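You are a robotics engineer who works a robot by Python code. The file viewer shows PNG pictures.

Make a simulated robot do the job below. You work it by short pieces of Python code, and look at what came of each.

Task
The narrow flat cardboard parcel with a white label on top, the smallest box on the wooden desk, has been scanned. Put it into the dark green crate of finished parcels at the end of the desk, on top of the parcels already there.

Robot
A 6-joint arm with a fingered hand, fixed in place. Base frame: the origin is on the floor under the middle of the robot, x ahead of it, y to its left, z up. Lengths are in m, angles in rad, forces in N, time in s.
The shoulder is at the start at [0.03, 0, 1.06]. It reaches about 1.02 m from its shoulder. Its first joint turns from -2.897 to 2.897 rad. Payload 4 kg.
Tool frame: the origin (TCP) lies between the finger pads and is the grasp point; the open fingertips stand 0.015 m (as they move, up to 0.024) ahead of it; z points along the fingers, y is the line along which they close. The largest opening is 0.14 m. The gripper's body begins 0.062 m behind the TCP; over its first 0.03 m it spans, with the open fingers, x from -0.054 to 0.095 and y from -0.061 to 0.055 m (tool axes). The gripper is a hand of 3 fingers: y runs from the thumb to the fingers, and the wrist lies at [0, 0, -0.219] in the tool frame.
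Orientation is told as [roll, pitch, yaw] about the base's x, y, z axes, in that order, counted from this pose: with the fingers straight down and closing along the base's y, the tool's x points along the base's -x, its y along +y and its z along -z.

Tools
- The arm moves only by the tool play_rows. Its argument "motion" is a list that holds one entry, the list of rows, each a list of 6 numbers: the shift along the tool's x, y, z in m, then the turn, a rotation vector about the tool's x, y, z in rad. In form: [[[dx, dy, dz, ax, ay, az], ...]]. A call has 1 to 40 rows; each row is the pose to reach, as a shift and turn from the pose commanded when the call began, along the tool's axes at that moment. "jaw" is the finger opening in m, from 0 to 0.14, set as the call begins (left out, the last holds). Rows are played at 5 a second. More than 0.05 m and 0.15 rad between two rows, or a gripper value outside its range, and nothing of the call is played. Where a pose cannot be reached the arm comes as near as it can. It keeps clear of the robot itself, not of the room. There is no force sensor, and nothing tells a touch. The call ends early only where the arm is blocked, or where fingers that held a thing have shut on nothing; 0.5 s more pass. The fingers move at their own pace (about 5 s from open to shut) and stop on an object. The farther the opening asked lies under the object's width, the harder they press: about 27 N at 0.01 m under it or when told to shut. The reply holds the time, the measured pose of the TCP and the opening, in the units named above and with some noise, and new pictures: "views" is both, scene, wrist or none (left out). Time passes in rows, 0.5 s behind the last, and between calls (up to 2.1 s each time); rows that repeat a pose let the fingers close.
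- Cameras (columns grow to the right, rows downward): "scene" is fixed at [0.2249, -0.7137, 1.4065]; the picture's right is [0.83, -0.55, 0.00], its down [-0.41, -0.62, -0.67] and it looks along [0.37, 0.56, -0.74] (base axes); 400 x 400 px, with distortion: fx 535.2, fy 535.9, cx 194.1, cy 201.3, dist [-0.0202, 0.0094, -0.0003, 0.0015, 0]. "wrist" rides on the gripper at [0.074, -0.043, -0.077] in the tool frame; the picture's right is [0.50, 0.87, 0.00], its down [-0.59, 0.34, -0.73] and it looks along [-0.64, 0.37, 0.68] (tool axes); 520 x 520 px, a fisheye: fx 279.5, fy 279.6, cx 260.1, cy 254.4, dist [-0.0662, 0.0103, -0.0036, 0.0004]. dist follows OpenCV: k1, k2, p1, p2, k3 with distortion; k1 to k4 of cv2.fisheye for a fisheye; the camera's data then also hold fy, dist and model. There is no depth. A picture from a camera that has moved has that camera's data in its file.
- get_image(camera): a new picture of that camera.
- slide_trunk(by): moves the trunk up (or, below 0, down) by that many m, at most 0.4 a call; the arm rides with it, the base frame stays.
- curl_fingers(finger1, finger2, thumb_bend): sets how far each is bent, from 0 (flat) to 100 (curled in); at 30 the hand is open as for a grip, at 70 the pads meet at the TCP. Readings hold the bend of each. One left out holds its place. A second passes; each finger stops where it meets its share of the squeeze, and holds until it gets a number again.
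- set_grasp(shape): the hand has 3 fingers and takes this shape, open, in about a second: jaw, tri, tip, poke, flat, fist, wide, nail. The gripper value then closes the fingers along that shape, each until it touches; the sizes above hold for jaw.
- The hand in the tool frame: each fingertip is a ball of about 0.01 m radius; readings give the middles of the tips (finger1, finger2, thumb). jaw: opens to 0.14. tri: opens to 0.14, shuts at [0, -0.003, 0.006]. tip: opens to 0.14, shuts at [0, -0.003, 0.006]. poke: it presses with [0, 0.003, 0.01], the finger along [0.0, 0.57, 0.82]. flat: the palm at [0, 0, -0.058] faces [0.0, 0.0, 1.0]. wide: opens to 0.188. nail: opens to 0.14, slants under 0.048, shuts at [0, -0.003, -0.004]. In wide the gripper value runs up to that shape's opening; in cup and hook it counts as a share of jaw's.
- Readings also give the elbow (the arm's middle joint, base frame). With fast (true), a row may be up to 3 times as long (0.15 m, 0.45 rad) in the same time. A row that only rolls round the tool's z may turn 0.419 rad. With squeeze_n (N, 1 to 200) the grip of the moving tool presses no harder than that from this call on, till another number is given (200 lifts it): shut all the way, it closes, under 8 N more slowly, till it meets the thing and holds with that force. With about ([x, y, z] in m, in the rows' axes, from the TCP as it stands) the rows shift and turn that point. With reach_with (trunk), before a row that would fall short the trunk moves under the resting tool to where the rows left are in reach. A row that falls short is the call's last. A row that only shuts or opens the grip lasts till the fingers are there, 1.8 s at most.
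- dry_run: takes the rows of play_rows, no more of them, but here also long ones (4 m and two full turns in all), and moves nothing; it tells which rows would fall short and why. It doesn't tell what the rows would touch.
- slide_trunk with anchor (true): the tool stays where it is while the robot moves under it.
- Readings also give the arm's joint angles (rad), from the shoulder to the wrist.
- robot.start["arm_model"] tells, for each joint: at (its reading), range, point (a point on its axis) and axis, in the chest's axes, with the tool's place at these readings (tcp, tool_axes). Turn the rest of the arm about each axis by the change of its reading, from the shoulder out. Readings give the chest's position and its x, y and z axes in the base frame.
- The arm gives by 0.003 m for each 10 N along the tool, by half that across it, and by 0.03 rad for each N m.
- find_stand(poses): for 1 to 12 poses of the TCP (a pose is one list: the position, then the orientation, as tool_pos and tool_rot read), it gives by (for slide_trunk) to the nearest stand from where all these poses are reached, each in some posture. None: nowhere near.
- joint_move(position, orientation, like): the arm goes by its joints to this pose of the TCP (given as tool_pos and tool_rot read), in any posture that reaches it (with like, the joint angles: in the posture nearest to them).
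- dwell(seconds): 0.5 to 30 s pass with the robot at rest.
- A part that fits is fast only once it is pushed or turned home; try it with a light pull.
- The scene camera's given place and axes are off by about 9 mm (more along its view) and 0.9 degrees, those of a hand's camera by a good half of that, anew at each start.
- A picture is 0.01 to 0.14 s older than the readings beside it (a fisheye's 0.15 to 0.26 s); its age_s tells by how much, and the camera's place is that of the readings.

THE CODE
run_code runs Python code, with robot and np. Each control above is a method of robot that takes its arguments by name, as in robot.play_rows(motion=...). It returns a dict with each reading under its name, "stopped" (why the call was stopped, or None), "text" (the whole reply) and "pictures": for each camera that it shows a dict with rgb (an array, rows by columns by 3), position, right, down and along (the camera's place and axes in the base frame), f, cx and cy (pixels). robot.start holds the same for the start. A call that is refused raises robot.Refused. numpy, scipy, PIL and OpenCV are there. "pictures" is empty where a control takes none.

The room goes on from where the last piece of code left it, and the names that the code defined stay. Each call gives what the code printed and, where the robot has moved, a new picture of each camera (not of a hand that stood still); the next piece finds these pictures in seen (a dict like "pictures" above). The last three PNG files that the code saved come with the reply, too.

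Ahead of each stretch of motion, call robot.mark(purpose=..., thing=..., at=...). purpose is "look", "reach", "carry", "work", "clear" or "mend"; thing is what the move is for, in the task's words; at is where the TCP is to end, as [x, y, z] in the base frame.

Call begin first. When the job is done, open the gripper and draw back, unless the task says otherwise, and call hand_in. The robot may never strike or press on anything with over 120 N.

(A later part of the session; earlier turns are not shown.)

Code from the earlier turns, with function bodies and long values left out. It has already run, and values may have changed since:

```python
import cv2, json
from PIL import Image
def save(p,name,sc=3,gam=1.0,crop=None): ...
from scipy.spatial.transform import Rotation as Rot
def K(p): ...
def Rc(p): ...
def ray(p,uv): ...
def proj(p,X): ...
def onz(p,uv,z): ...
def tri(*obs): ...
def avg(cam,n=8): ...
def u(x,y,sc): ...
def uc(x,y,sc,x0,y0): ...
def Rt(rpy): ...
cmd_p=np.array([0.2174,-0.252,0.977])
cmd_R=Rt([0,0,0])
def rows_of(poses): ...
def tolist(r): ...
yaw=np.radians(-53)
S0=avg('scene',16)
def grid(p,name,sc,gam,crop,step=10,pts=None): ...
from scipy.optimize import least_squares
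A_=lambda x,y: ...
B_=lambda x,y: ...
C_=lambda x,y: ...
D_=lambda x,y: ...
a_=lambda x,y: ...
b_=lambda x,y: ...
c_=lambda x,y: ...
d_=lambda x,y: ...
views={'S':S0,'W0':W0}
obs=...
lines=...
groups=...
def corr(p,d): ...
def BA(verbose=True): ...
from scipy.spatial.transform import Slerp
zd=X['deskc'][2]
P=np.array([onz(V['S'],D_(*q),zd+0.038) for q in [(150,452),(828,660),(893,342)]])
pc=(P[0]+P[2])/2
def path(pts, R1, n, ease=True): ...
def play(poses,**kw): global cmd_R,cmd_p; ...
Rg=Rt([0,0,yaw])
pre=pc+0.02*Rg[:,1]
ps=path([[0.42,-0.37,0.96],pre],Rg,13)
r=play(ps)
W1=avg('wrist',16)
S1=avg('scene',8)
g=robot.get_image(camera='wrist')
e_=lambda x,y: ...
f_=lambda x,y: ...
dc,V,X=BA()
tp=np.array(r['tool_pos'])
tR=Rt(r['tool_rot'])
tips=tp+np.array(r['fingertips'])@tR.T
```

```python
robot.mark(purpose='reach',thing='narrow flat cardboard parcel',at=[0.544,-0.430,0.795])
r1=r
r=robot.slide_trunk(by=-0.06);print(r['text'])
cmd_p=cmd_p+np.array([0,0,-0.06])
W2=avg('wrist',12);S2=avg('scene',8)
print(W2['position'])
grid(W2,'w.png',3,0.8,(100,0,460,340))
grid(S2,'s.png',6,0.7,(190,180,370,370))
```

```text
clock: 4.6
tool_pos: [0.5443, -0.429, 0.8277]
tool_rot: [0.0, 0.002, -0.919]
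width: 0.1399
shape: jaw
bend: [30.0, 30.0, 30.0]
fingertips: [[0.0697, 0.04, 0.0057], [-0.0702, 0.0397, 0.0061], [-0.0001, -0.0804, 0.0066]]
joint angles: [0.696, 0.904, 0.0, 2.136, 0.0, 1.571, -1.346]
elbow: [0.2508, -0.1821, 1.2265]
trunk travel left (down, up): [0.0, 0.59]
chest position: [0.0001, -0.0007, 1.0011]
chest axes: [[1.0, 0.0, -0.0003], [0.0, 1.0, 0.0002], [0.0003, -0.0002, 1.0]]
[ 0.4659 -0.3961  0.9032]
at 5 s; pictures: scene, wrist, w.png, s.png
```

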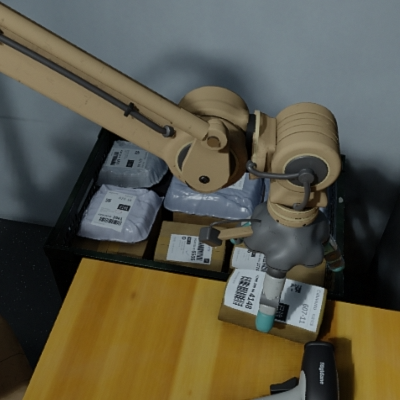

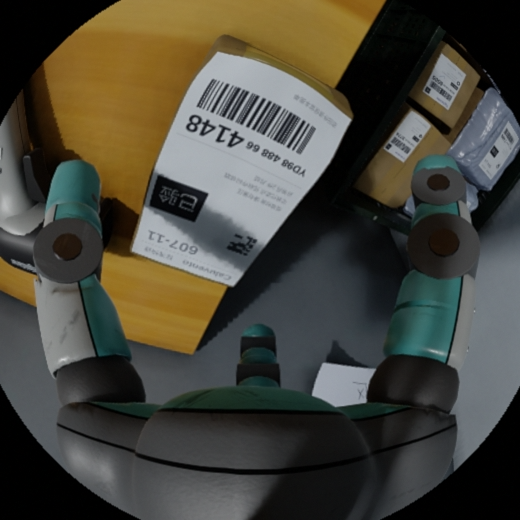

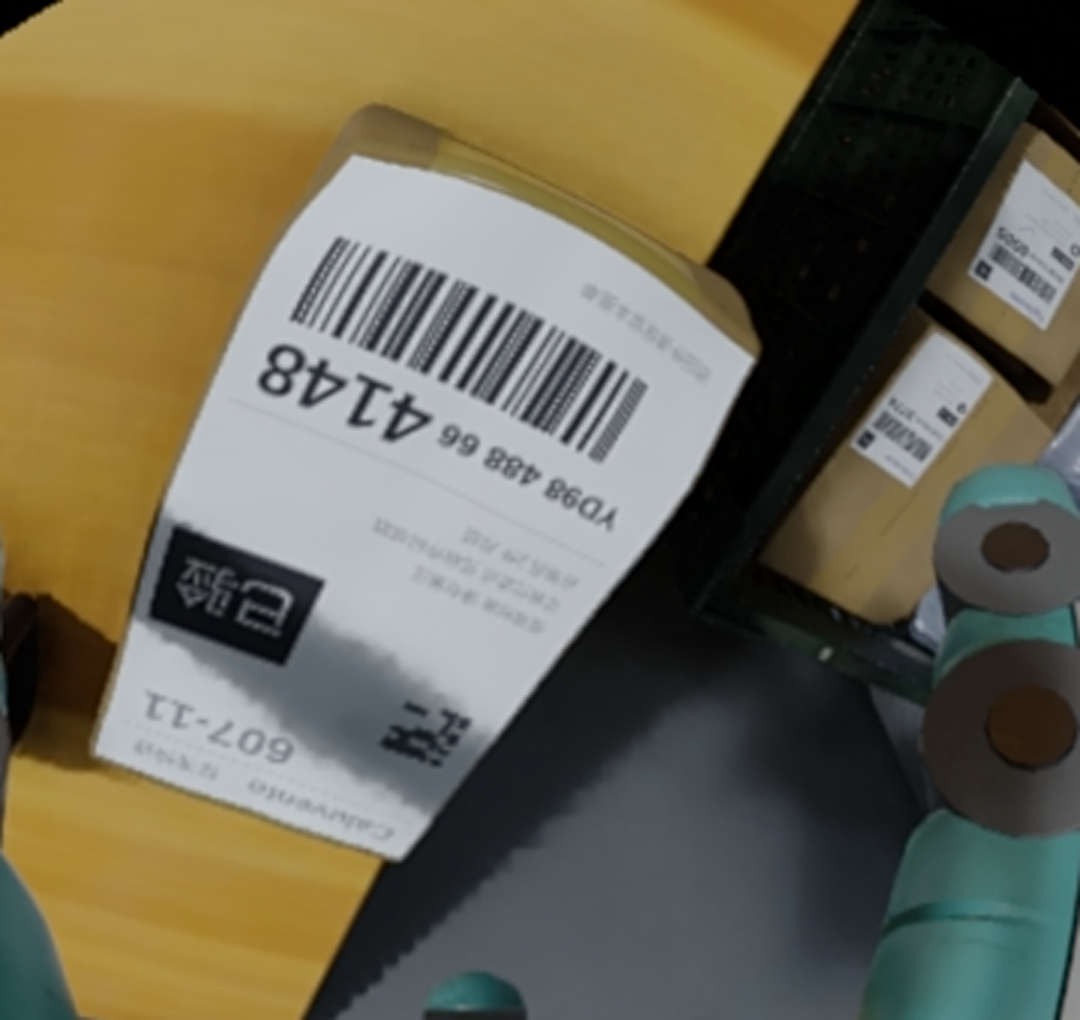

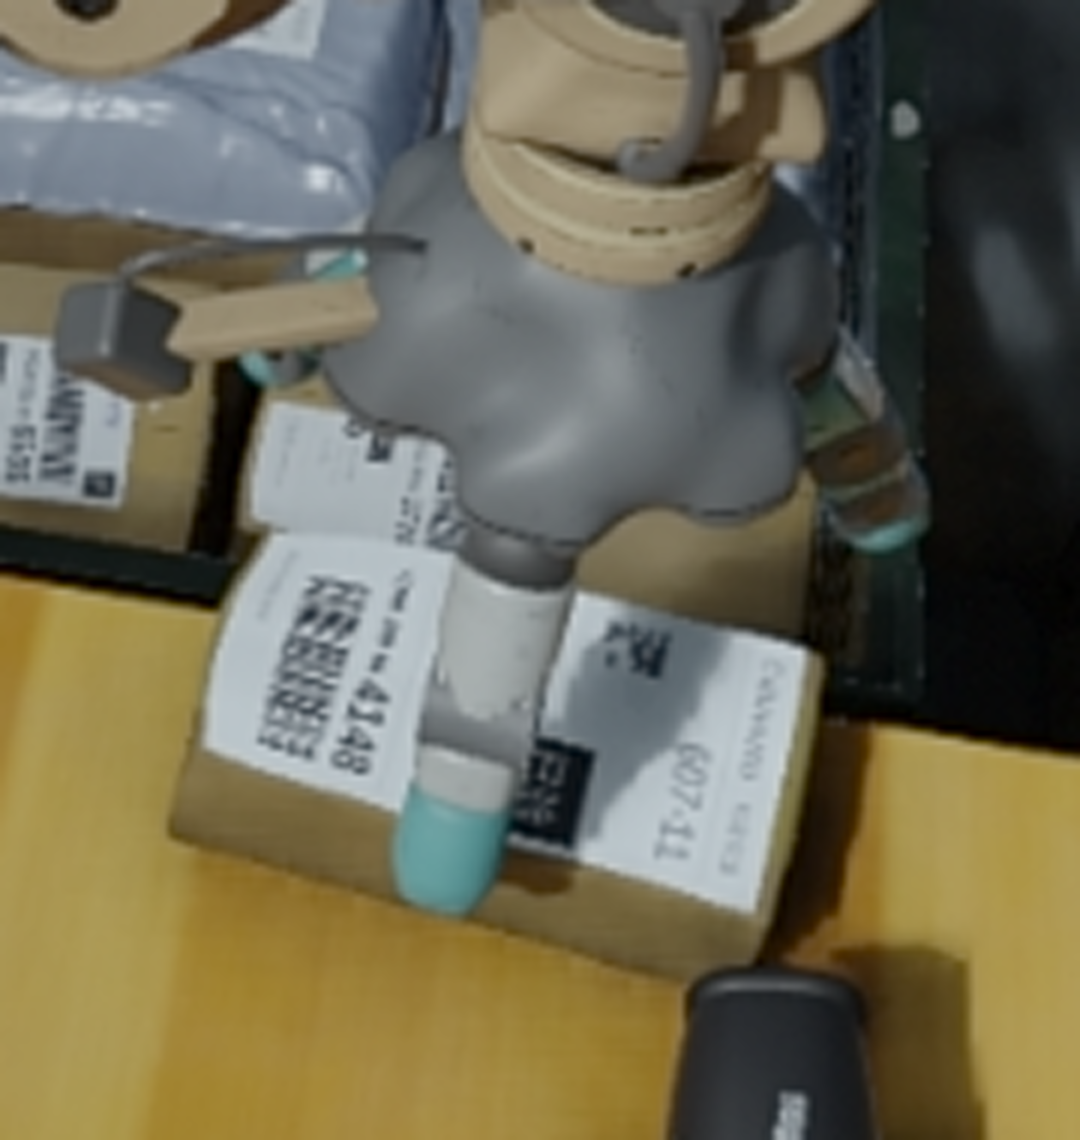

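```python
g_=lambda x,y:uc(x,y,3,100,0)
r2=r
# mean of the readings for the two wrist views (pure trunk shift between them)
W1c=dict(W1);W2c=dict(W2)
m=(W1['position']+W2['position'])/2;m[2]+=0.0004
W1c['position']=m+[0,0,0.0297];W2c['position']=m-[0,0,0.0297]
for k in('right','down','along'): W1c[k]=W2c[k]=(W1[k]+W2[k])/2
views['W1']=W1c;views['W2']=W2c
for n,q in {'pk1':(325,579),'pk2':(285,666),'pk3':(148,616),'pk4':(174,527),'pl_nr':(97,755),'pl_fr':(402,861),'pl_nl':(353,154),'pl_fl':(755,358),'p8':(283,372),'pdot':(416,709),'pb_nl':(368,100),'m2':(1044,330),'m3':(967,274),'m4':(1025,159),'mq':(983,271),'rq':(865,440),'r2':(910,488),'spot2':(826,654),'rb':(948,415)}.items(): obs[n]['W2']=g_(*q)
known=[]
tips1=np.array(r1['tool_pos'])+np.array(r1['fingertips'])@Rt(r1['tool_rot']).T
tips2=np.array(r2['tool_pos'])+np.array(r2['fingertips'])@Rt(r2['tool_rot']).T
known+=[('S',tips1[0],uc(300,294,6,190,160),.9),('S',tips1[1],uc(932,461,6,190,160),.9),('S',tips1[2],uc(479,822,6,190,160),.9),('S',tips2[1],uc(880,504,6,190,180),.9),('S',tips2[2],uc(445,862,6,190,180),.9)]
known+=[('W1',tips1[2],u(152,364,2),4),('W1',tips1[0],u(873,358,2),4),('W1',tips1[1],u(517,678,2),3)]
def BA(verbose=True):
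    names=list(obs);wv=[v for v in views if v[0]=='W'];N=12+6*len(wv)
    X0=np.array([tri(*[(views[v],uv) for v,uv in obs[n].items()])[0] for n in names])
    def cams(x): return {v:corr(p,x[:6] if v[0]=='S' else x[6:12]+x[12+6*wv.index(v):18+6*wv.index(v)]) for v,p in views.items()}
    def res(x):
        V=cams(x);X=dict(zip(names,x[N:].reshape(-1,3)));r=[]
        r+=list(x[:3]/[.005,.005,.008])+list(x[3:6]/.009)+list(x[6:9]/[.003,.003,.004])+list(x[9:12]/.005)+list(x[12:N]/np.tile([.0007]*3+[.0012]*3,len(wv)))
        for v in V:
            ns=[n for n in names if v in obs[n]]
            if ns: r+=list(((proj(V[v],[X[n] for n in ns])-np.array([obs[n][v] for n in ns]))/.4).ravel())
        for v,P_,uv,s_ in known: r+=list((proj(V[v],P_)[0]-uv)/s_)
        for g,ns in groups.items():
            z=np.array([X[n][2] for n in ns]);r+=list((z-z.mean())/.002)
        zd=X['deskc'][2];ang={}
        for l,os_ in lines.items():
            P=np.array([onz(V[v],uv,0 if l=='floor' else zd)[:2] for v,uv in os_]);P=P-P.mean(0)
            a0=np.array([1,1.] if l=='deskside' else [1,-1.])/2**.5;n0=np.array([-a0[1],a0[0]])
            s_=P@a0;t_=P@n0;k=(s_@t_)/(s_@s_);ang[l]=k
            r+=list((t_-k*s_)/(.004 if l=='floor' else .0012))
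        r.append((ang['deskend']-ang['deskside'])/.004)
        return np.array(r)
    sol=least_squares(res,np.r_[np.zeros(N),X0.ravel()],loss='soft_l1',f_scale=1.5,x_scale=.01)
    sd=np.sqrt(np.diag(np.linalg.inv(sol.jac.T@sol.jac)))
    X=dict(zip(names,sol.x[N:].reshape(-1,3)));V=cams(sol.x)
    print('cost',sol.cost,'cam',sol.x[:12],sd[:12])
    for i,n in enumerate(names):
        if verbose is True or n in verbose: print(n,X[n],sd[N+3*i:N+3+3*i],[round(float(np.linalg.norm(proj(V[v],X[n])[0]-uv)),1) for v,uv in obs[n].items()])
    return sol.x[:12],V,X
dc,V,X=BA(['deskc','rim_nl','m1','m3','m_fl','m_fr','nlb','pk2','p8'])
tp=np.array([0.5445,-0.4294,0.827]);tR=Rt([0,0,-0.920])
for n in X:
    if n[0]=='p':print(n,tR.T@(X[n]-tp))
zt=X['pk2'][2]
for q in [(90,755),(130,620),(175,465),(235,310),(405,862),(500,735),(600,610),(690,495)]: print('outline',tR.T@(onz(V['W2'],g_(*q),zt)-tp))
for q in [(370,102),(500,152),(620,215),(730,280)]: print('bottom',tR.T@(onz(V['W2'],g_(*q),X['deskc'][2])-tp))
for q in [(128,555),(400,635),(735,725)]: print('bottomS',tR.T@(onz(V['S'],D_(*q),X['deskc'][2])-tp))
for q in [(828,660),(893,342)]: print('topS',tR.T@(onz(V['S'],D_(*q),zt)-tp))
```

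```text
cost 38.67695834988389 cam [-0.003  -0.0046 -0.0086  0.0055 -0.0022 -0.0025 -0.0009 -0.0016  0.003
  0.0028  0.002   0.0069] [0.0019 0.0017 0.0025 0.0024 0.0027 0.0023 0.0011 0.0009 0.0013 0.0021
 0.0024 0.0026]
deskc [ 0.3469 -0.2075  0.7521] [0.0013 0.0016 0.0021] [0.3, 0.3]
rim_nl [0.3374 0.0567 0.4991] [0.002  0.0035 0.0037] [0.3, 0.3]
m1 [ 0.6107 -0.0232  0.4402] [0.0024 0.0028 0.0034] [0.1, 0.4, 0.2]
m3 [ 0.6378 -0.1453  0.4399] [0.0022 0.0022 0.0034] [0.5, 0.2, 0.2, 0.2]
m_fl [0.6159 0.0237 0.4399] [0.0026 0.0031 0.0035] [0.4, 0.5, 0.4]
m_fr [ 0.7326 -0.079   0.4389] [0.0029 0.0027 0.0035] [0.5, 0.3, 0.3]
nlb [0.5438 0.0804 0.4769] [0.0031 0.0042 0.0049] [0.1, 0.1]
pk2 [ 0.5384 -0.4637  0.7913] [0.001  0.0007 0.0016] [0.1, 0.2, 0.1]
p8 [ 0.4908 -0.436   0.7919] [0.0009 0.0007 0.0017] [0.0, 0.3, 0.2]
pk1 [-0.0039 -0.0263  0.0369]
pk2 [-0.0235 -0.0256  0.0357]
pk3 [-0.024  -0.0519  0.0355]
pk4 [-0.0042 -0.0527  0.0351]
pl_nr [-0.0646 -0.0538  0.0355]
pl_fr [-0.0636  0.0166  0.0352]
pl_nl [ 0.0599 -0.0526  0.0375]
pl_fl [0.0622 0.0109 0.0405]
p8 [ 0.0273 -0.0467  0.0351]
pdot [-0.0218 -0.0008  0.0359]
pb_nl [ 0.0661 -0.0583  0.0709]
outline [-0.0658 -0.0554  0.0357]
outline [-0.0265 -0.0548  0.0357]
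outline [ 0.0061 -0.0561  0.0357]
outline [ 0.0331 -0.0568  0.0357]
outline [-0.0644  0.0177  0.0357]
outline [-0.0199  0.0158  0.0357]
outline [0.0132 0.0152 0.0357]
outline [0.0386 0.0145 0.0357]
bottom [ 0.0658 -0.0583  0.0749]
bottom [ 0.0672 -0.0342  0.0749]
bottom [ 0.0676 -0.0104  0.0749]
bottom [0.0688 0.0132 0.0749]
bottomS [ 0.0657 -0.0557  0.0749]
bottomS [ 0.0098 -0.0549  0.0749]
bottomS [-0.0564 -0.0522  0.0749]
topS [-0.0685 -0.0559  0.0357]
topS [-0.0677  0.0173  0.0357]
at 5 s; pictures: none, as the robot has not moved
```

```python
av=(X['rim_fr']-X['rim_fl']);av[2]=0;av/=np.linalg.norm(av);nv=np.array([-av[1],av[0],0]);print(av,np.degrees(np.arctan2(av[1],av[0])))
O=X['rim_nl'].copy();O[2]=0
def cr(a,n,z): return O+a*av+n*nv+[0,0,z]
def tocr(p): return np.array([(p-O)@av,(p-O)@nv,p[2]])
def ortho(p,z,a0,a1,n0,n1,px=0.0005,gam=.7):
    aa,nn=np.meshgrid(np.arange(a0,a1,px),np.arange(n1,n0,-px))
    Pw=O+aa[...,None]*av+nn[...,None]*nv+[0,0,z]
    uv=proj(p,Pw.reshape(-1,3)).reshape(*aa.shape,2).astype(np.float32)
    im=cv2.remap(np.asarray(p['rgb'],np.float32),uv[...,0],uv[...,1],cv2.INTER_CUBIC)
    im=(np.clip(im/255,0,1)**gam*255).astype(np.uint8)
    for a in np.arange(0,a1,.05):
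        for n in np.arange(0,n1,.05): cv2.drawMarker(im,(int((a-a0)/px),int((n1-n)/px)),(255,0,0),cv2.MARKER_CROSS,6,1)
    return im
Image.fromarray(np.vstack([ortho(V[v],0.475,-.02,.45,-.02,.28) for v in('S','W0')])).save('o.png')
for n in('m1','m2','m3','m4','m_fl','m_fr','nlb','nlq','nl1','nl2','flb','bigb','rb'):print(n,tocr(X[n]))
def low(xy,R,zs):
    for z in zs:
        t=robot.dry_run(motion=[tolist(rows_of([((0.58,-0.1,0.8),R),((xy[0],xy[1],z),R)]))])['text'].split('\n')[0]
        print(np.round(xy,3),z,round(float(np.hypot(xy[0]-.03,xy[1])),3),t[:170])
low((0.575,-0.04),Rt([0,0,.85]),(.49,.495,.5))
for xy in[(0.55,0.09),(0.56,0.09),(0.57,0.09)]: low(xy,Rt([0,0,-.785]),(.505,.515,.55,.6))
```

```text
[ 0.7069 -0.7073  0.    ] -45.01546845773866
m1 [0.2497 0.1368 0.4402]
m2 [0.3483 0.1457 0.4393]
m3 [0.3552 0.0697 0.4399]
m4 [0.2551 0.0621 0.4398]
m_fl [0.2202 0.1737 0.4399]
m_fr [0.3753 0.1836 0.4389]
nlb [0.1291 0.1628 0.4769]
nlq [0.0867 0.1771 0.4768]
nl1 [0.0664 0.1064 0.4685]
nl2 [0.1421 0.0941 0.4712]
flb [0.1034 0.3065 0.4818]
bigb [0.3365 0.2975 0.475 ]
rb [0.4462 0.0975 0.4658]
[ 0.575 -0.04 ] 0.49 0.546 would fall short: row 2 (row 2: joint 2, 3 at its end (1 is at the shoulder); short by 0.004 m and 0.0 rad; no clear posture reaches the last pose from here; with reach_w
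[ 0.575 -0.04 ] 0.495 0.546 every row is in reach
[ 0.575 -0.04 ] 0.5 0.546 every row is in reach
[0.55 0.09] 0.505 0.528 would fall short: row 2 (row 2: joint 3 at its end (1 is at the shoulder); short by 0.044 m and 0.0 rad; no clear posture reaches the last pose from here; it does with th
[0.55 0.09] 0.515 0.528 would fall short: row 2 (row 2: joint 3 at its end (1 is at the shoulder); short by 0.033 m and 0.0 rad; no clear posture reaches the last pose from here; it does with th
[0.55 0.09] 0.55 0.528 every row is in reach
[0.55 0.09] 0.6 0.528 every row is in reach
[0.56 0.09] 0.505 0.538 every row is in reach
[0.56 0.09] 0.515 0.538 every row is in reach
[0.56 0.09] 0.55 0.538 every row is in reach
[0.56 0.09] 0.6 0.538 every row is in reach
[0.57 0.09] 0.505 0.547 every row is in reach
[0.57 0.09] 0.515 0.547 every row is in reach
[0.57 0.09] 0.55 0.547 every row is in reach
[0.57 0.09] 0.6 0.547 every row is in reach
at 5 s; pictures: scene, wrist, o.png
```

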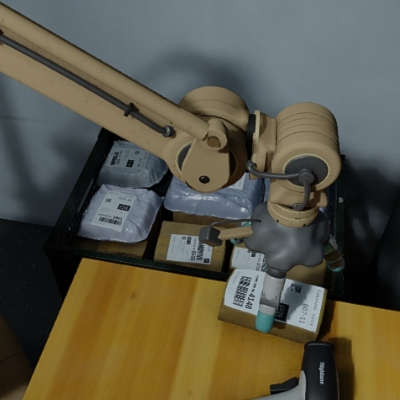

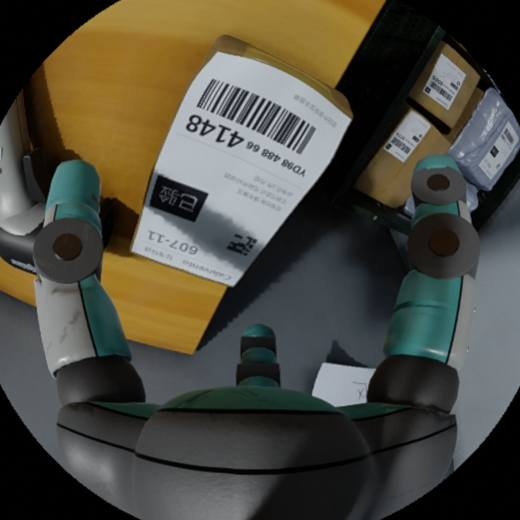

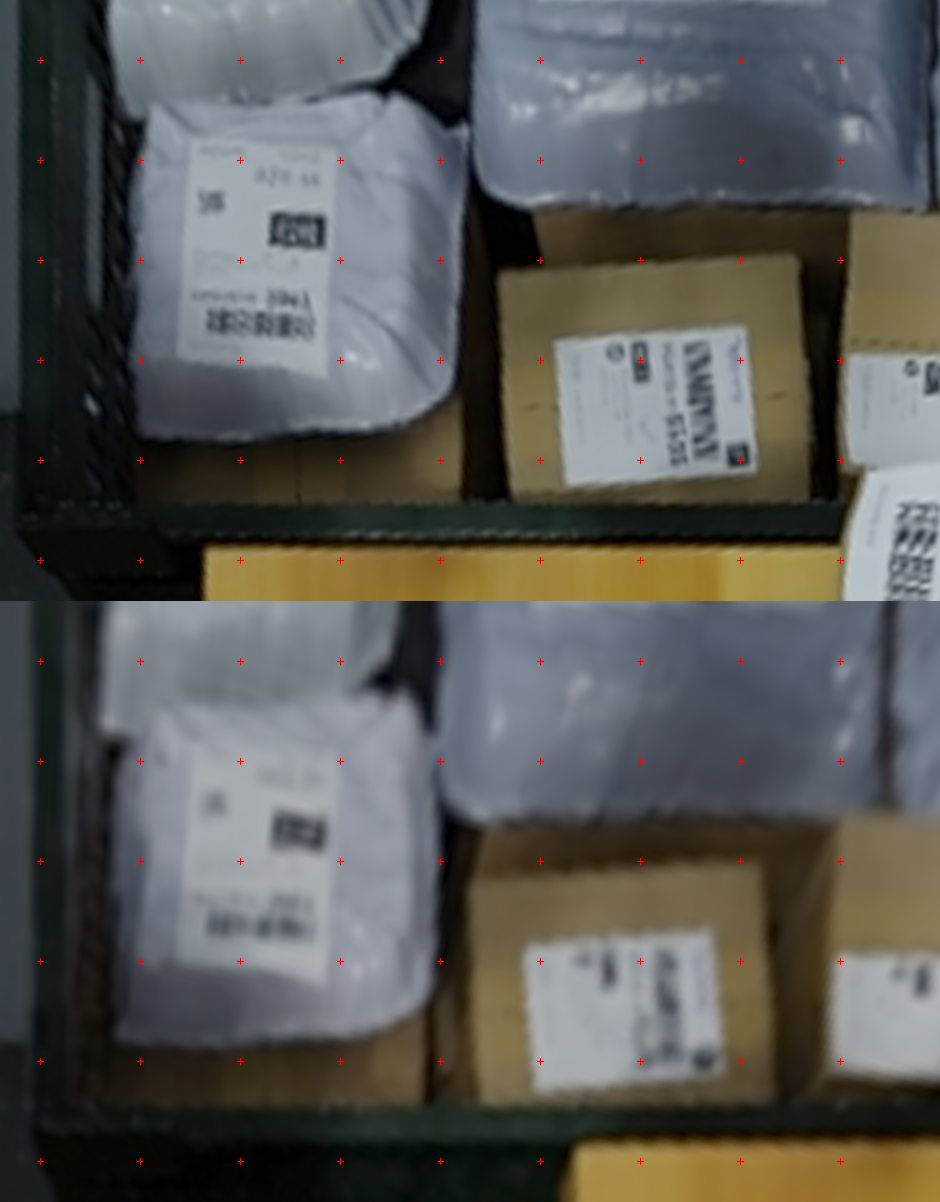

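```python
Rg=Rt([0,0,-0.906])
gp=cmd_p+cmd_R@np.array([-0.0005,-0.0007,0.038])
robot.mark(purpose='reach',thing='narrow flat cardboard parcel',at=[float(x) for x in gp])
r=play(path([gp],Rg,4),squeeze_n=18)
r=robot.curl_fingers(finger1=41,finger2=41,thumb_bend=36);print(r['text'])
```

```text
clock: 5.7
tool_pos: [0.5446, -0.4297, 0.7887]
tool_rot: [0.0, -0.001, -0.905]
width: 0.1399
shape: jaw
bend: [30.0, 30.0, 30.0]
fingertips: [[0.0697, 0.04, 0.0057], [-0.0702, 0.0397, 0.0061], [-0.0001, -0.0804, 0.0066]]
joint angles: [0.696, 0.969, 0.0, 2.206, 0.0, 1.571, -1.361]
elbow: [0.2605, -0.1922, 1.2085]
joints allow a turn about the tool's z of: [4.363, -1.571]
trunk travel left (down, up): [0.0, 0.59]
chest position: [0.0001, -0.0007, 1.0011]
chest axes: [[1.0, 0.0, -0.0002], [0.0, 1.0, 0.0001], [0.0002, -0.0001, 1.0]]
clock: 7.0
tool_pos: [0.5445, -0.4297, 0.7889]
tool_rot: [-0.001, -0.001, -0.907]
width: 0.1113
shape: fingers
bend: [33.0, 33.0, 35.0]
fingertips: [[0.0649, 0.0378, 0.0052], [-0.0662, 0.0375, 0.0066], [-0.0004, -0.07, 0.0053]]
joint angles: [0.696, 0.969, 0.0, 2.206, 0.0, 1.571, -1.361]
elbow: [0.2605, -0.1922, 1.2085]
trunk travel left (down, up): [0.0, 0.59]
chest position: [0.0001, -0.0007, 1.0011]
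chest axes: [[1.0, 0.0, -0.0003], [0.0, 1.0, 0.0001], [0.0003, -0.0001, 1.0]]
at 7 s; pictures: scene, wrist
```

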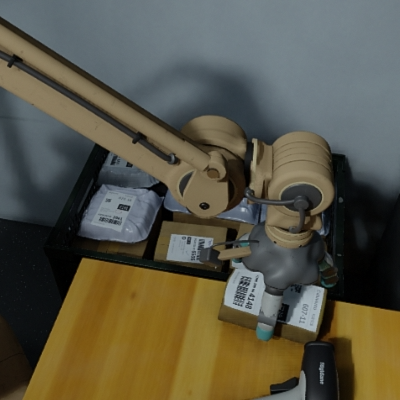

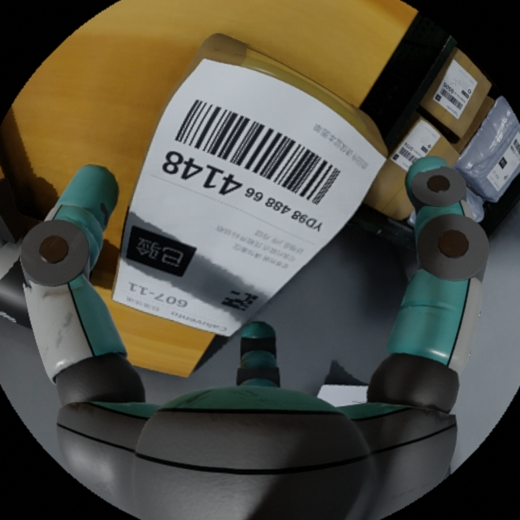

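```python
W3=avg('wrist',6);S3=avg('scene',4)
tips=np.array(r['tool_pos'])+np.array(r['fingertips'])@Rt(r['tool_rot']).T
W3c=corr(W3,dc[6:12])
grid(W3,'w.png',2,0.8,(0,0,520,520),pts=np.vstack([proj(W3c,tips),proj(W3c,[X[n] for n in X if n[0]=='p'])]))
grid(S3,'s.png',6,0.7,(190,190,370,370),pts=proj(V['S'],tips))
```

```text
at 7 s; pictures: w.png, s.png
```

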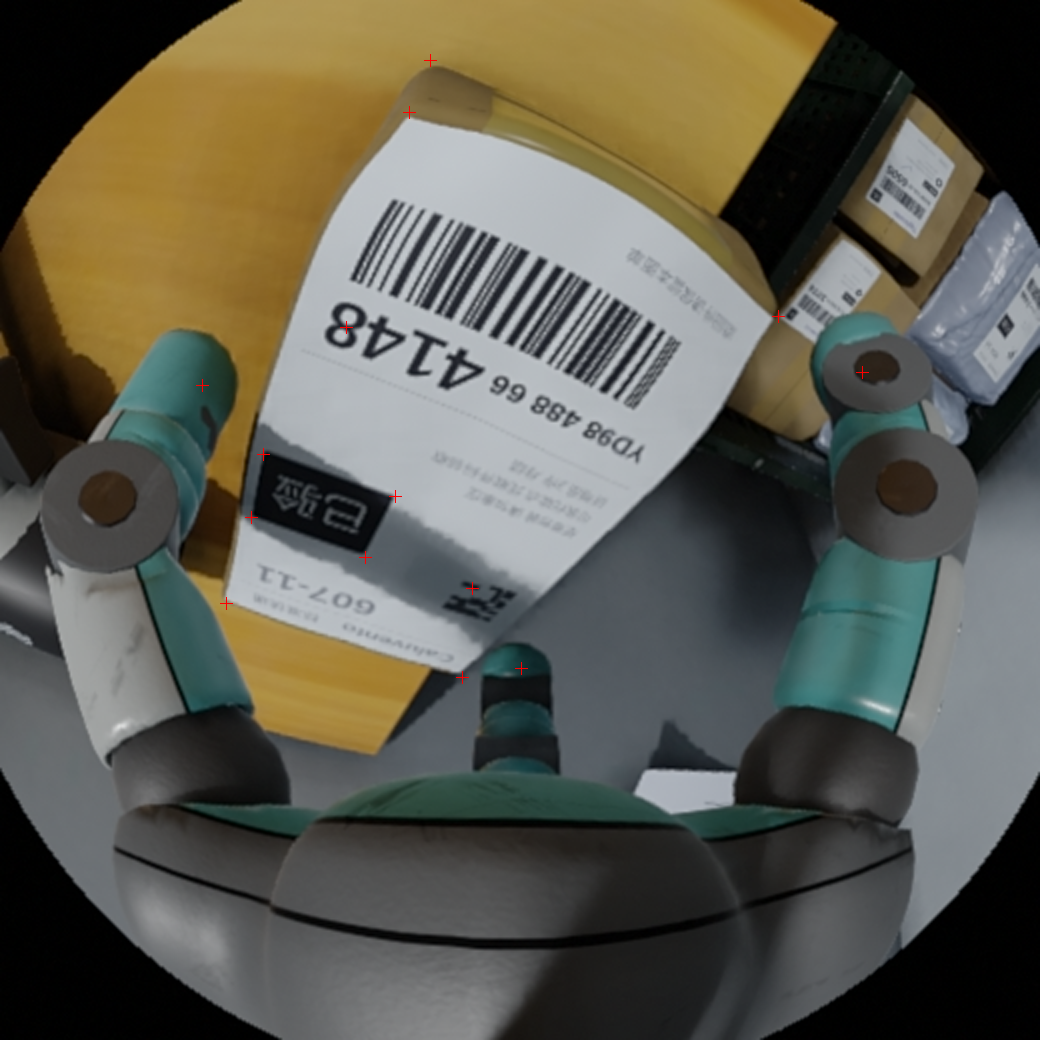

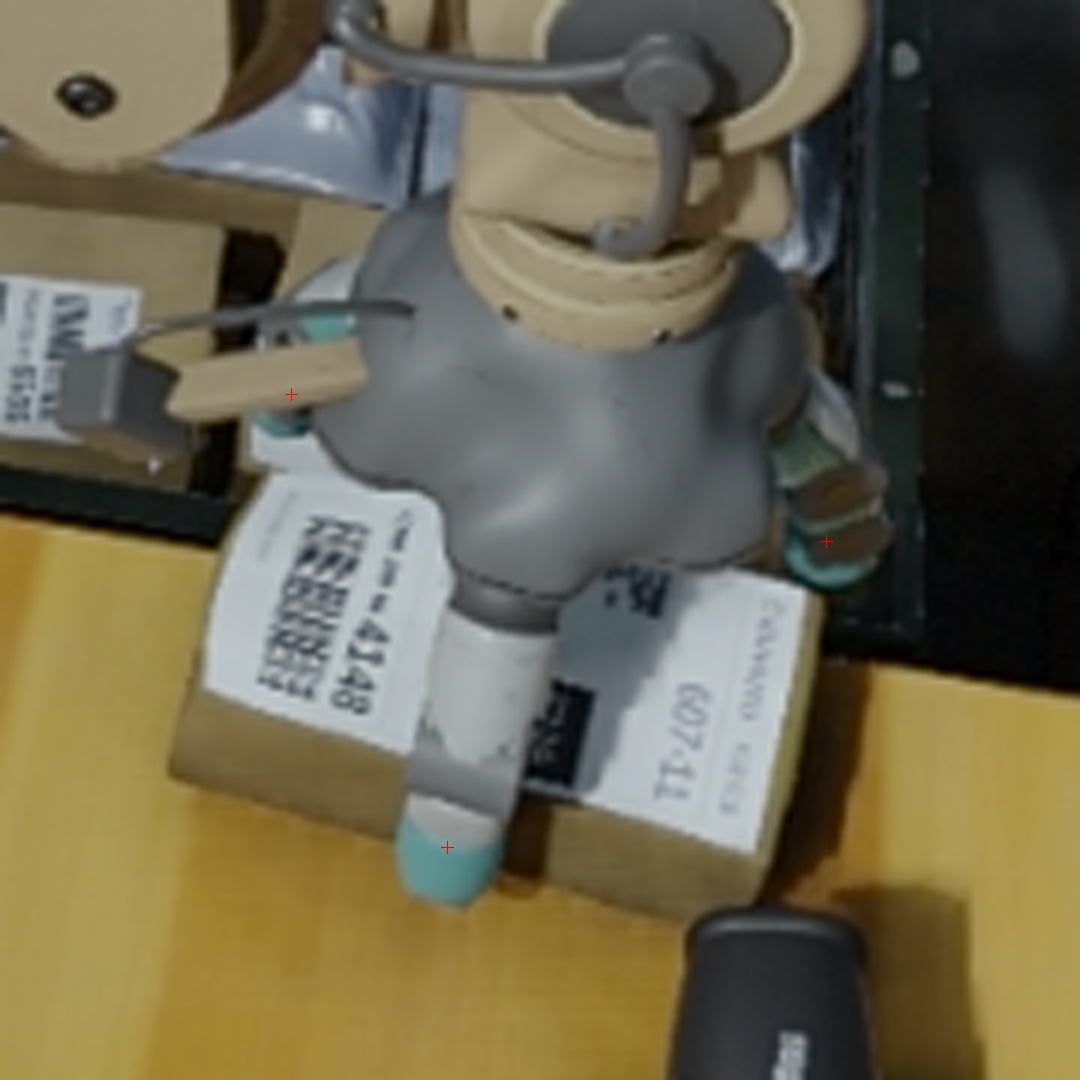

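```python
gp=cmd_p+np.array([0,0,-0.006])
robot.mark(purpose='reach',thing='narrow flat cardboard parcel',at=[float(x) for x in gp])
r=play(path([gp],Rg,2))
```

```text
clock: 7.9
tool_pos: [0.5449, -0.4302, 0.7822]
tool_rot: [-0.001, 0.001, -0.907]
width: 0.1033
shape: fingers
bend: [37.0, 37.0, 36.0]
fingertips: [[0.0581, 0.0341, 0.0062], [-0.0588, 0.0343, 0.0058], [-0.0004, -0.07, 0.0053]]
joint angles: [0.696, 0.979, 0.0, 2.217, 0.0, 1.571, -1.361]
elbow: [0.2645, -0.1947, 1.202]
joints allow a turn about the tool's z of: [4.363, -1.571]
trunk travel left (down, up): [0.0, 0.59]
chest position: [0.0001, -0.0008, 1.0011]
chest axes: [[1.0, 0.0, -0.0003], [0.0, 1.0, 0.0002], [0.0003, -0.0002, 1.0]]
at 8 s; pictures: scene, wrist
```

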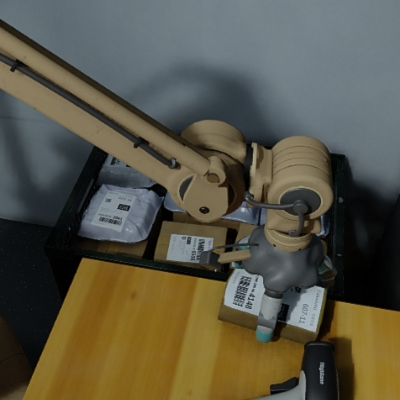

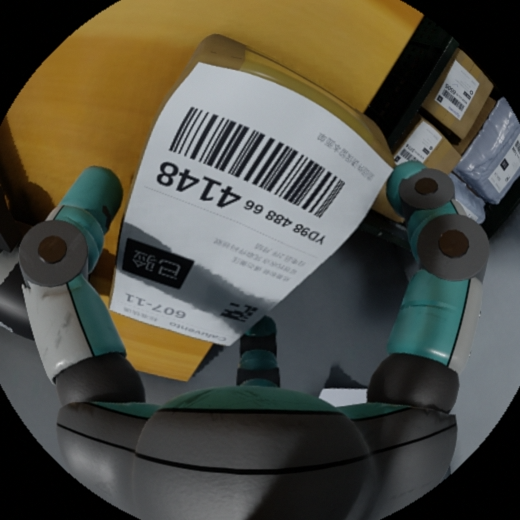

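```python
def brief(r): print(r['clock'],r['stopped'],r['tool_pos'],r['tool_rot'],r['width'],r['bend'],r['fingertips'])
r=robot.curl_fingers(finger1=53,finger2=53,thumb_bend=38);brief(r)
r=robot.curl_fingers(finger1=53,finger2=53,thumb_bend=43);brief(r)
```

```text
9.1 None [0.5447, -0.4301, 0.7817] [0.0, -0.001, -0.907] 0.0849 [49.0, 49.0, 38.0] [[0.0396, 0.0224, 0.0055], [-0.0399, 0.0232, 0.0062], [0.0001, -0.0686, 0.0059]]
10.8 None [0.5434, -0.4294, 0.7829] [0.0, -0.001, -0.907] 0.0832 [50.0, 50.0, 40.0] [[0.0389, 0.0238, 0.0063], [-0.0384, 0.0227, 0.0067], [-0.0011, -0.0678, 0.004]]
at 11 s; pictures: scene, wrist
```

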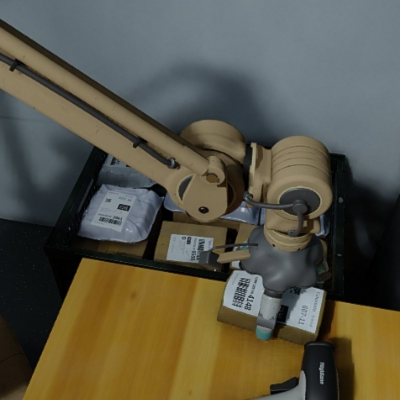

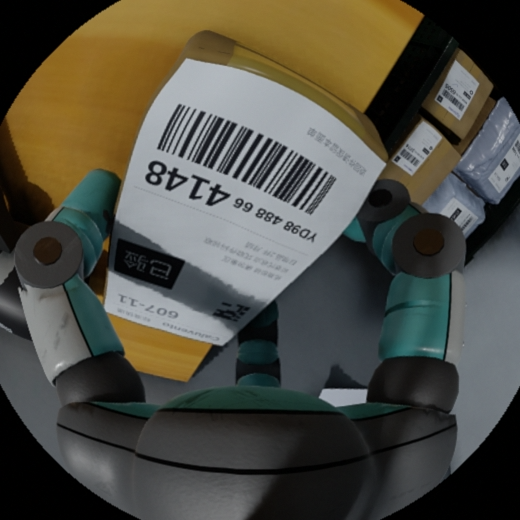

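```python
W4=avg('wrist',4)
lp=cmd_p+np.array([0.002,0.006,0.055])
robot.mark(purpose='carry',thing='narrow flat cardboard parcel',at=[float(x) for x in lp])
r=play(path([cmd_p+[0,0,0.03],lp],Rg,5))
W5=avg('wrist',4);S5=avg('scene',4)
def flow(a,b,pts):
    ga=cv2.cvtColor(np.uint8(a['rgb']),cv2.COLOR_RGB2GRAY);gb=cv2.cvtColor(np.uint8(b['rgb']),cv2.COLOR_RGB2GRAY)
    out=[]
    for x,y in pts:
        t=ga[y-14:y+15,x-14:x+15];s=gb[y-40:y+41,x-40:x+41];m=cv2.matchTemplate(s,t,cv2.TM_CCOEFF_NORMED);_,v,_,l=cv2.minMaxLoc(m);out.append((l[0]-26,l[1]-26,round(v,2)))
    return out
fp=[(160,175),(150,265),(305,238),(135,305),(210,190)]
print(flow(W4,W5,fp))
grid(S5,'s.png',5,0.7,(170,160,400,400))
```

```text
clock: 12.3
tool_pos: [0.5456, -0.4234, 0.8382]
tool_rot: [-0.001, 0.001, -0.907]
width: 0.0832
shape: fingers
bend: [50.0, 50.0, 40.0]
fingertips: [[0.0389, 0.0238, 0.0063], [-0.0384, 0.0227, 0.0067], [-0.0011, -0.0678, 0.004]]
joint angles: [0.688, 0.88, 0.0, 2.121, 0.002, 1.571, -1.353]
elbow: [0.2497, -0.1786, 1.2341]
joints allow a turn about the tool's z of: [4.363, -1.571]
trunk travel left (down, up): [0.0, 0.59]
chest position: [0.0002, -0.0008, 1.001]
chest axes: [[1.0, 0.0, -0.0004], [0.0, 1.0, 0.0002], [0.0004, -0.0002, 1.0]]
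[(0, 0, 1.0), (0, 0, 1.0), (0, 0, 1.0), (0, 0, 1.0), (0, 0, 1.0)]
at 12 s; pictures: scene, wrist, s.png
```

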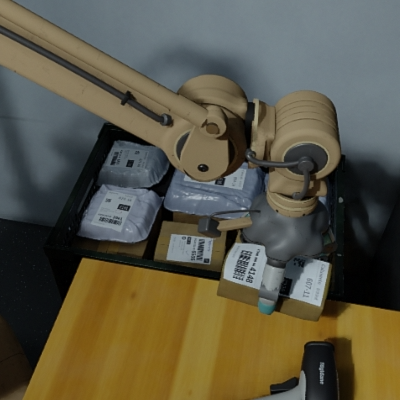

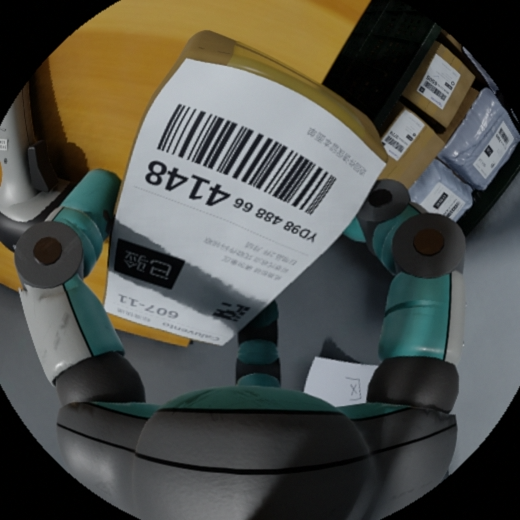

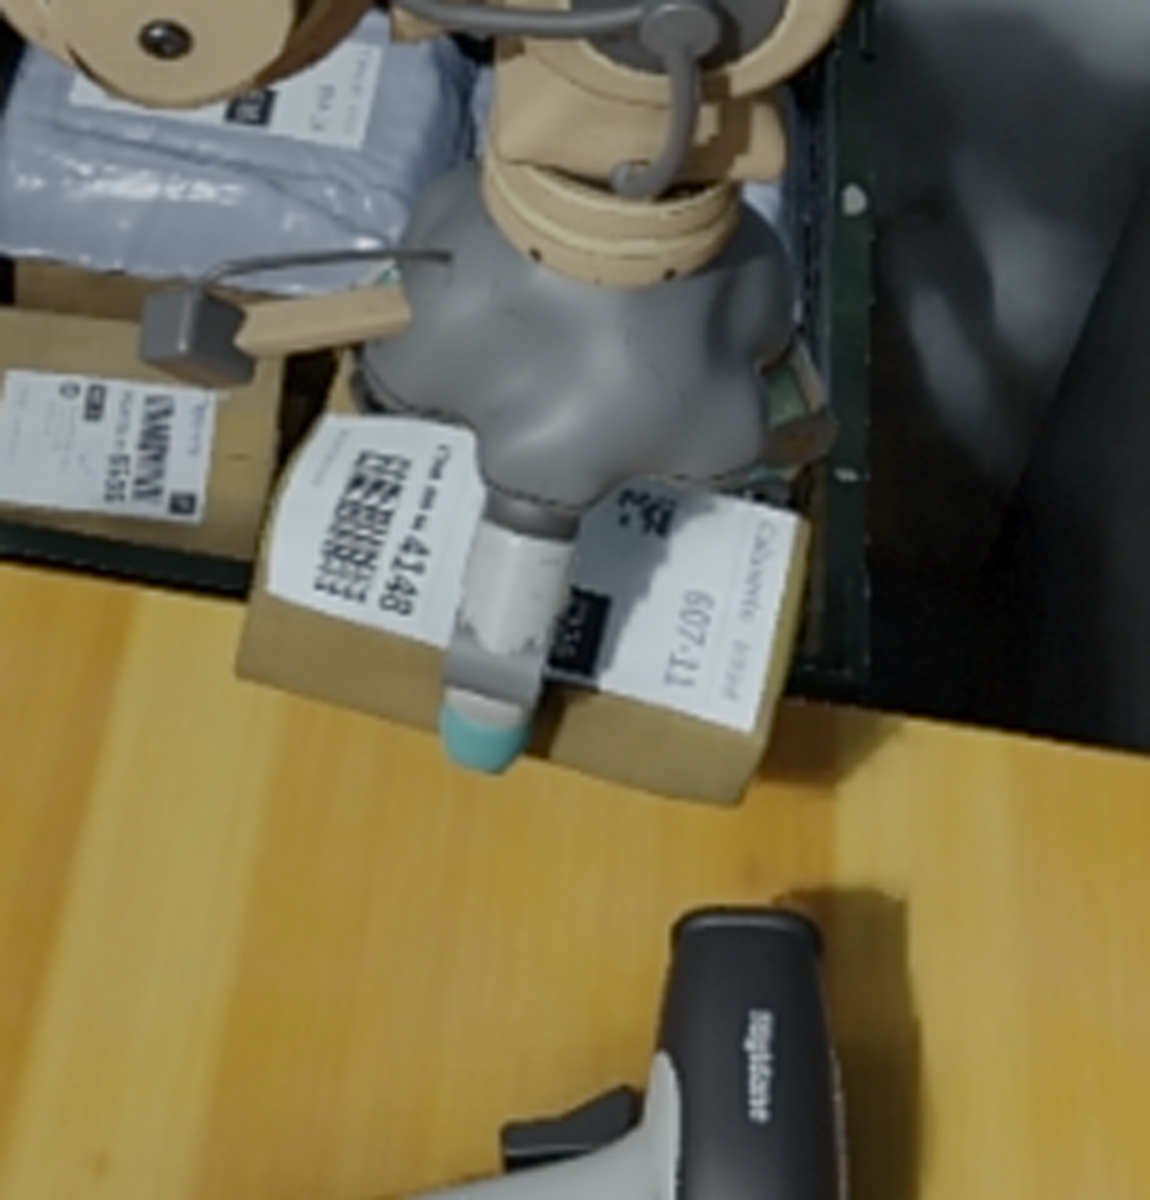

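```python
Rp=Rt([0,0,np.radians(-46)])
hp=cr(0.130,0.1895,0.552)
ps=path([[0.58,-0.22,0.86],[hp[0],hp[1],0.80],hp],Rp,22)
Pp=np.array([cmd_p]+[p for p,_ in ps]);print(hp,np.linalg.norm(np.diff(Pp,axis=0),axis=1).max())
t=robot.dry_run(motion=[tolist(rows_of(ps+[(hp-[0,0,0.05],Rp)]))])['text'];print(t)
clear=min(p[2]-0.030-0.752 for p in Pp if (p[0]+p[1])*.707<0.22);print('over desk',clear)
if t.startswith('every') and clear>0.03:
    robot.mark(purpose='carry',thing='narrow flat cardboard parcel',at=[float(x) for x in hp])
    r=play(ps)
    W6=avg('wrist',8);S6=avg('scene',8)
    print(flow(W4,W6,fp))
    grid(S6,'s.png',6,0.6,(20,100,220,300));grid(W6,'w.png',2,0.6,(0,0,520,520))
```

```text
[0.5633 0.0987 0.552 ] 0.04240041696246279
every row is in reach
fingertips at the last pose, as now bent (base frame): [[0.553, 0.143, 0.497], [0.607, 0.087, 0.497], [0.515, 0.052, 0.499]]
over desk 0.05399999999999994
clock: 17.0
tool_pos: [0.564, 0.0993, 0.5528]
tool_rot: [0.0, -0.003, -0.802]
width: 0.0832
shape: fingers
bend: [50.0, 50.0, 40.0]
fingertips: [[0.0389, 0.0238, 0.0063], [-0.0384, 0.0227, 0.0067], [-0.0011, -0.0678, 0.004]]
joint angles: [-0.182, 1.307, 0.0, 2.869, 0.0, 1.567, -0.588]
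elbow: [0.3751, 0.0645, 1.0978]
joints allow a turn about the tool's z of: [3.491, -2.269]
trunk travel left (down, up): [0.0, 0.59]
chest position: [0.0002, -0.0005, 1.0011]
chest axes: [[1.0, 0.0, -0.0004], [0.0, 1.0, -0.0001], [0.0004, 0.0001, 1.0]]
[(0, 0, 1.0), (0, 0, 0.93), (0, 0, 1.0), (0, 0, 0.99), (0, 0, 1.0)]
at 17 s; pictures: scene, wrist, s.png, w.png
```

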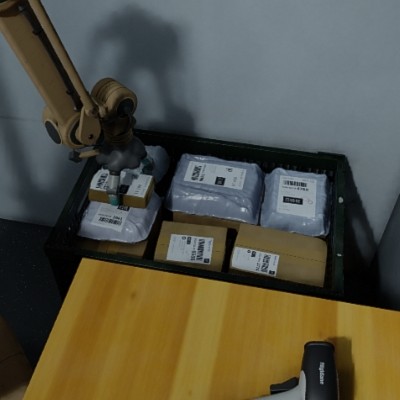

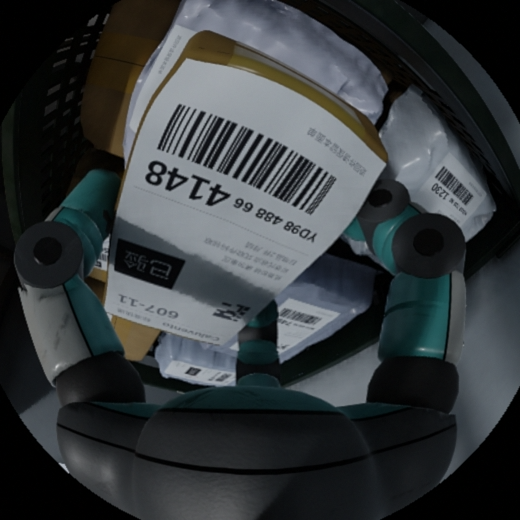

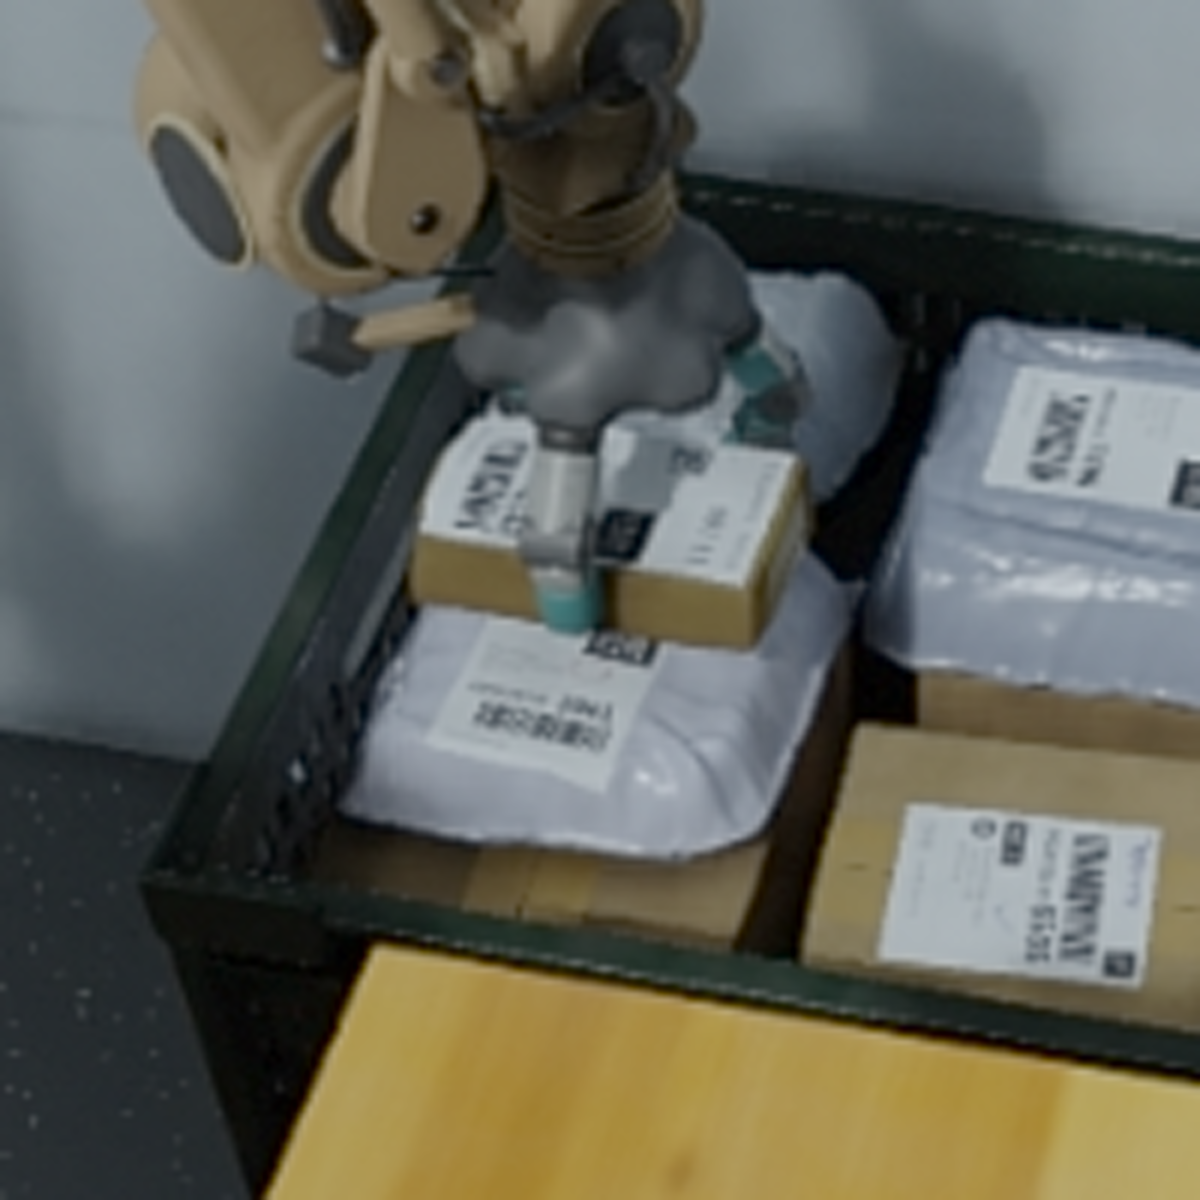

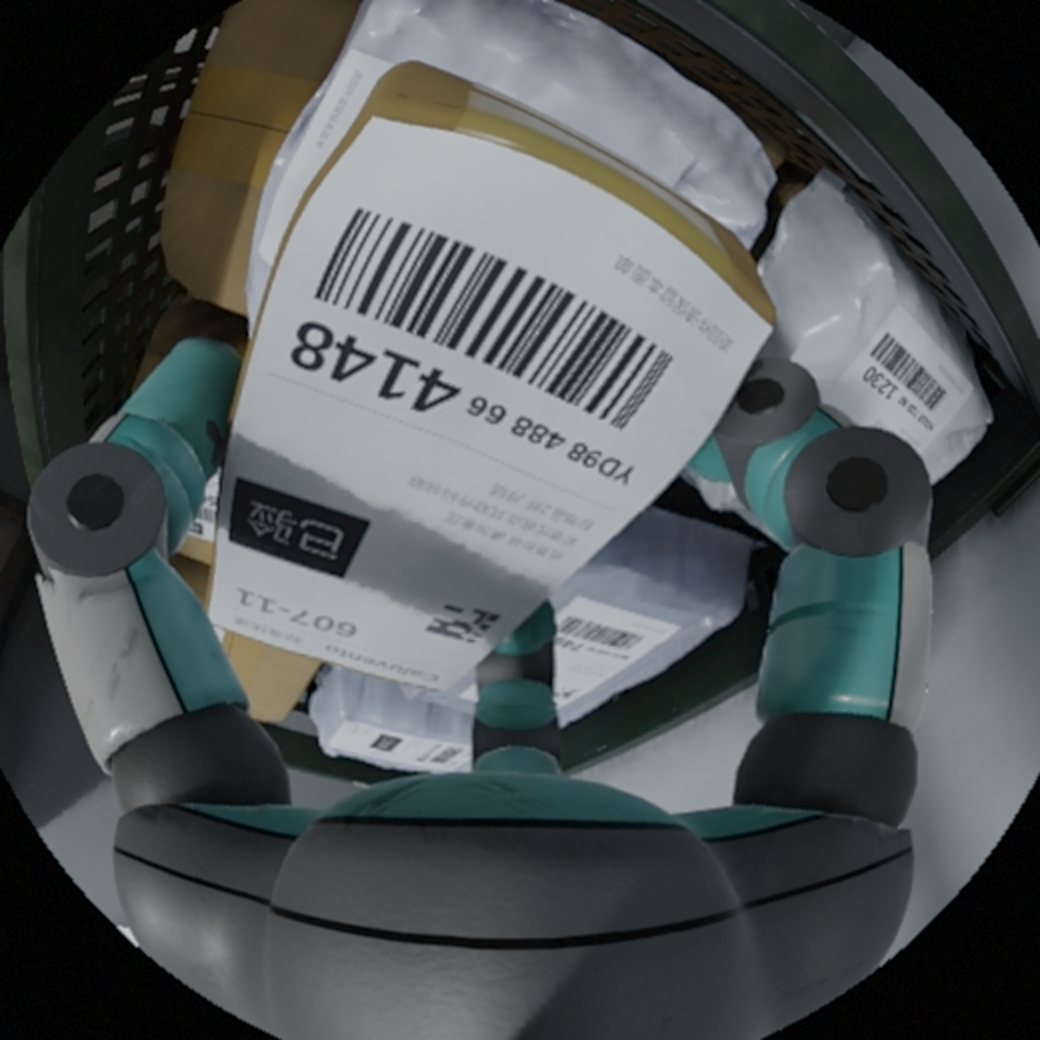

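```python
r6=r
views['W6']=W6
h_=lambda x,y:u(x,y,2);E_=lambda x,y:uc(x,y,6,20,100)
obs['nl1']['W6']=h_(346,49);obs['big2']['W6']=h_(579,595);obs['rbagb']['W6']=h_(386,742);obs['mq']['W6']=h_(200,530)
obs['big3']={'S':C_(420,147),'W1':f_(1112,640),'W6':h_(680,628)}
obs['flbar']={'S':A_(686,291),'W0':a_(678,990),'W6':h_(910,370)}
tp6=np.array(r6['tool_pos']);R6=Rt(r6['tool_rot'])
box=np.array([[sx*0.0672,-0.0225+sy*0.0358,z] for z in(-0.009,0.030) for sx,sy in[(1,-1),(-1,-1),(-1,1),(1,1)]])
B=tp6+box@R6.T
print([np.round((q-[20,100]+.5)*6-.5) for q in proj(V['S'],B)])
dc,V,X=BA(['deskc','rim_nl','m1','nlb','nlq','nl1','nl2','flb','flbar','big2','big3'])
grid(S6,'s.png',6,0.6,(20,100,220,300),pts=proj(V['S'],B))
Bl=B[4:].copy();Bl[:,2]=X['nlb'][2]
grid(S0,'s2.png',6,0.6,(20,100,220,300),pts=proj(V['S'],Bl))
print([tocr(b) for b in B[4:]])
```

```text
[array([402., 524.]), array([751., 581.]), array([804., 446.]), array([468., 393.]), array([418., 595.]), array([758., 653.]), array([810., 518.]), array([481., 465.])]
cost 50.874282449511746 cam [-0.0054 -0.0046 -0.0111  0.0062  0.0011 -0.0016  0.     -0.002   0.0033
  0.0013 -0.0001  0.0097] [0.0015 0.0014 0.0022 0.0016 0.0019 0.002  0.001  0.0009 0.0012 0.0018
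 0.002  0.0018]
deskc [ 0.3472 -0.2062  0.7512] [0.0012 0.0013 0.0019] [0.4, 0.3]
rim_nl [0.339  0.0593 0.4967] [0.0016 0.0027 0.0031] [0.4, 0.4]
m1 [ 0.614  -0.0208  0.4366] [0.0018 0.002  0.0027] [0.2, 0.4, 0.1]
big2 [0.7178 0.0857 0.4678] [0.0017 0.0013 0.0018] [0.1, 0.3, 0.3, 0.1]
nlb [0.5466 0.0829 0.4744] [0.0026 0.0035 0.0044] [0.1, 0.1]
nlq [0.5266 0.1232 0.4744] [0.0026 0.0039 0.0047] [0.0, 0.0]
nl1 [0.4582 0.0826 0.4731] [0.0012 0.0012 0.0018] [0.9, 0.1, 0.1]
nl2 [0.5068 0.025  0.4687] [0.0023 0.0031 0.0044] [0.3, 0.3]
flb [0.6307 0.203  0.4795] [0.0032 0.0044 0.0047] [0.0, 0.0]
big3 [0.7679 0.1357 0.4703] [0.002  0.0014 0.0019] [0.4, 0.4, 0.0]
flbar [0.6071 0.2459 0.4741] [0.0029 0.0031 0.0035] [0.2, 0.5, 0.2]
[array([0.062 , 0.1332, 0.5226]), array([0.1964, 0.131 , 0.523 ]), array([0.1975, 0.2026, 0.523 ]), array([0.0632, 0.2048, 0.5226])]
at 17 s; pictures: s.png, s2.png
```

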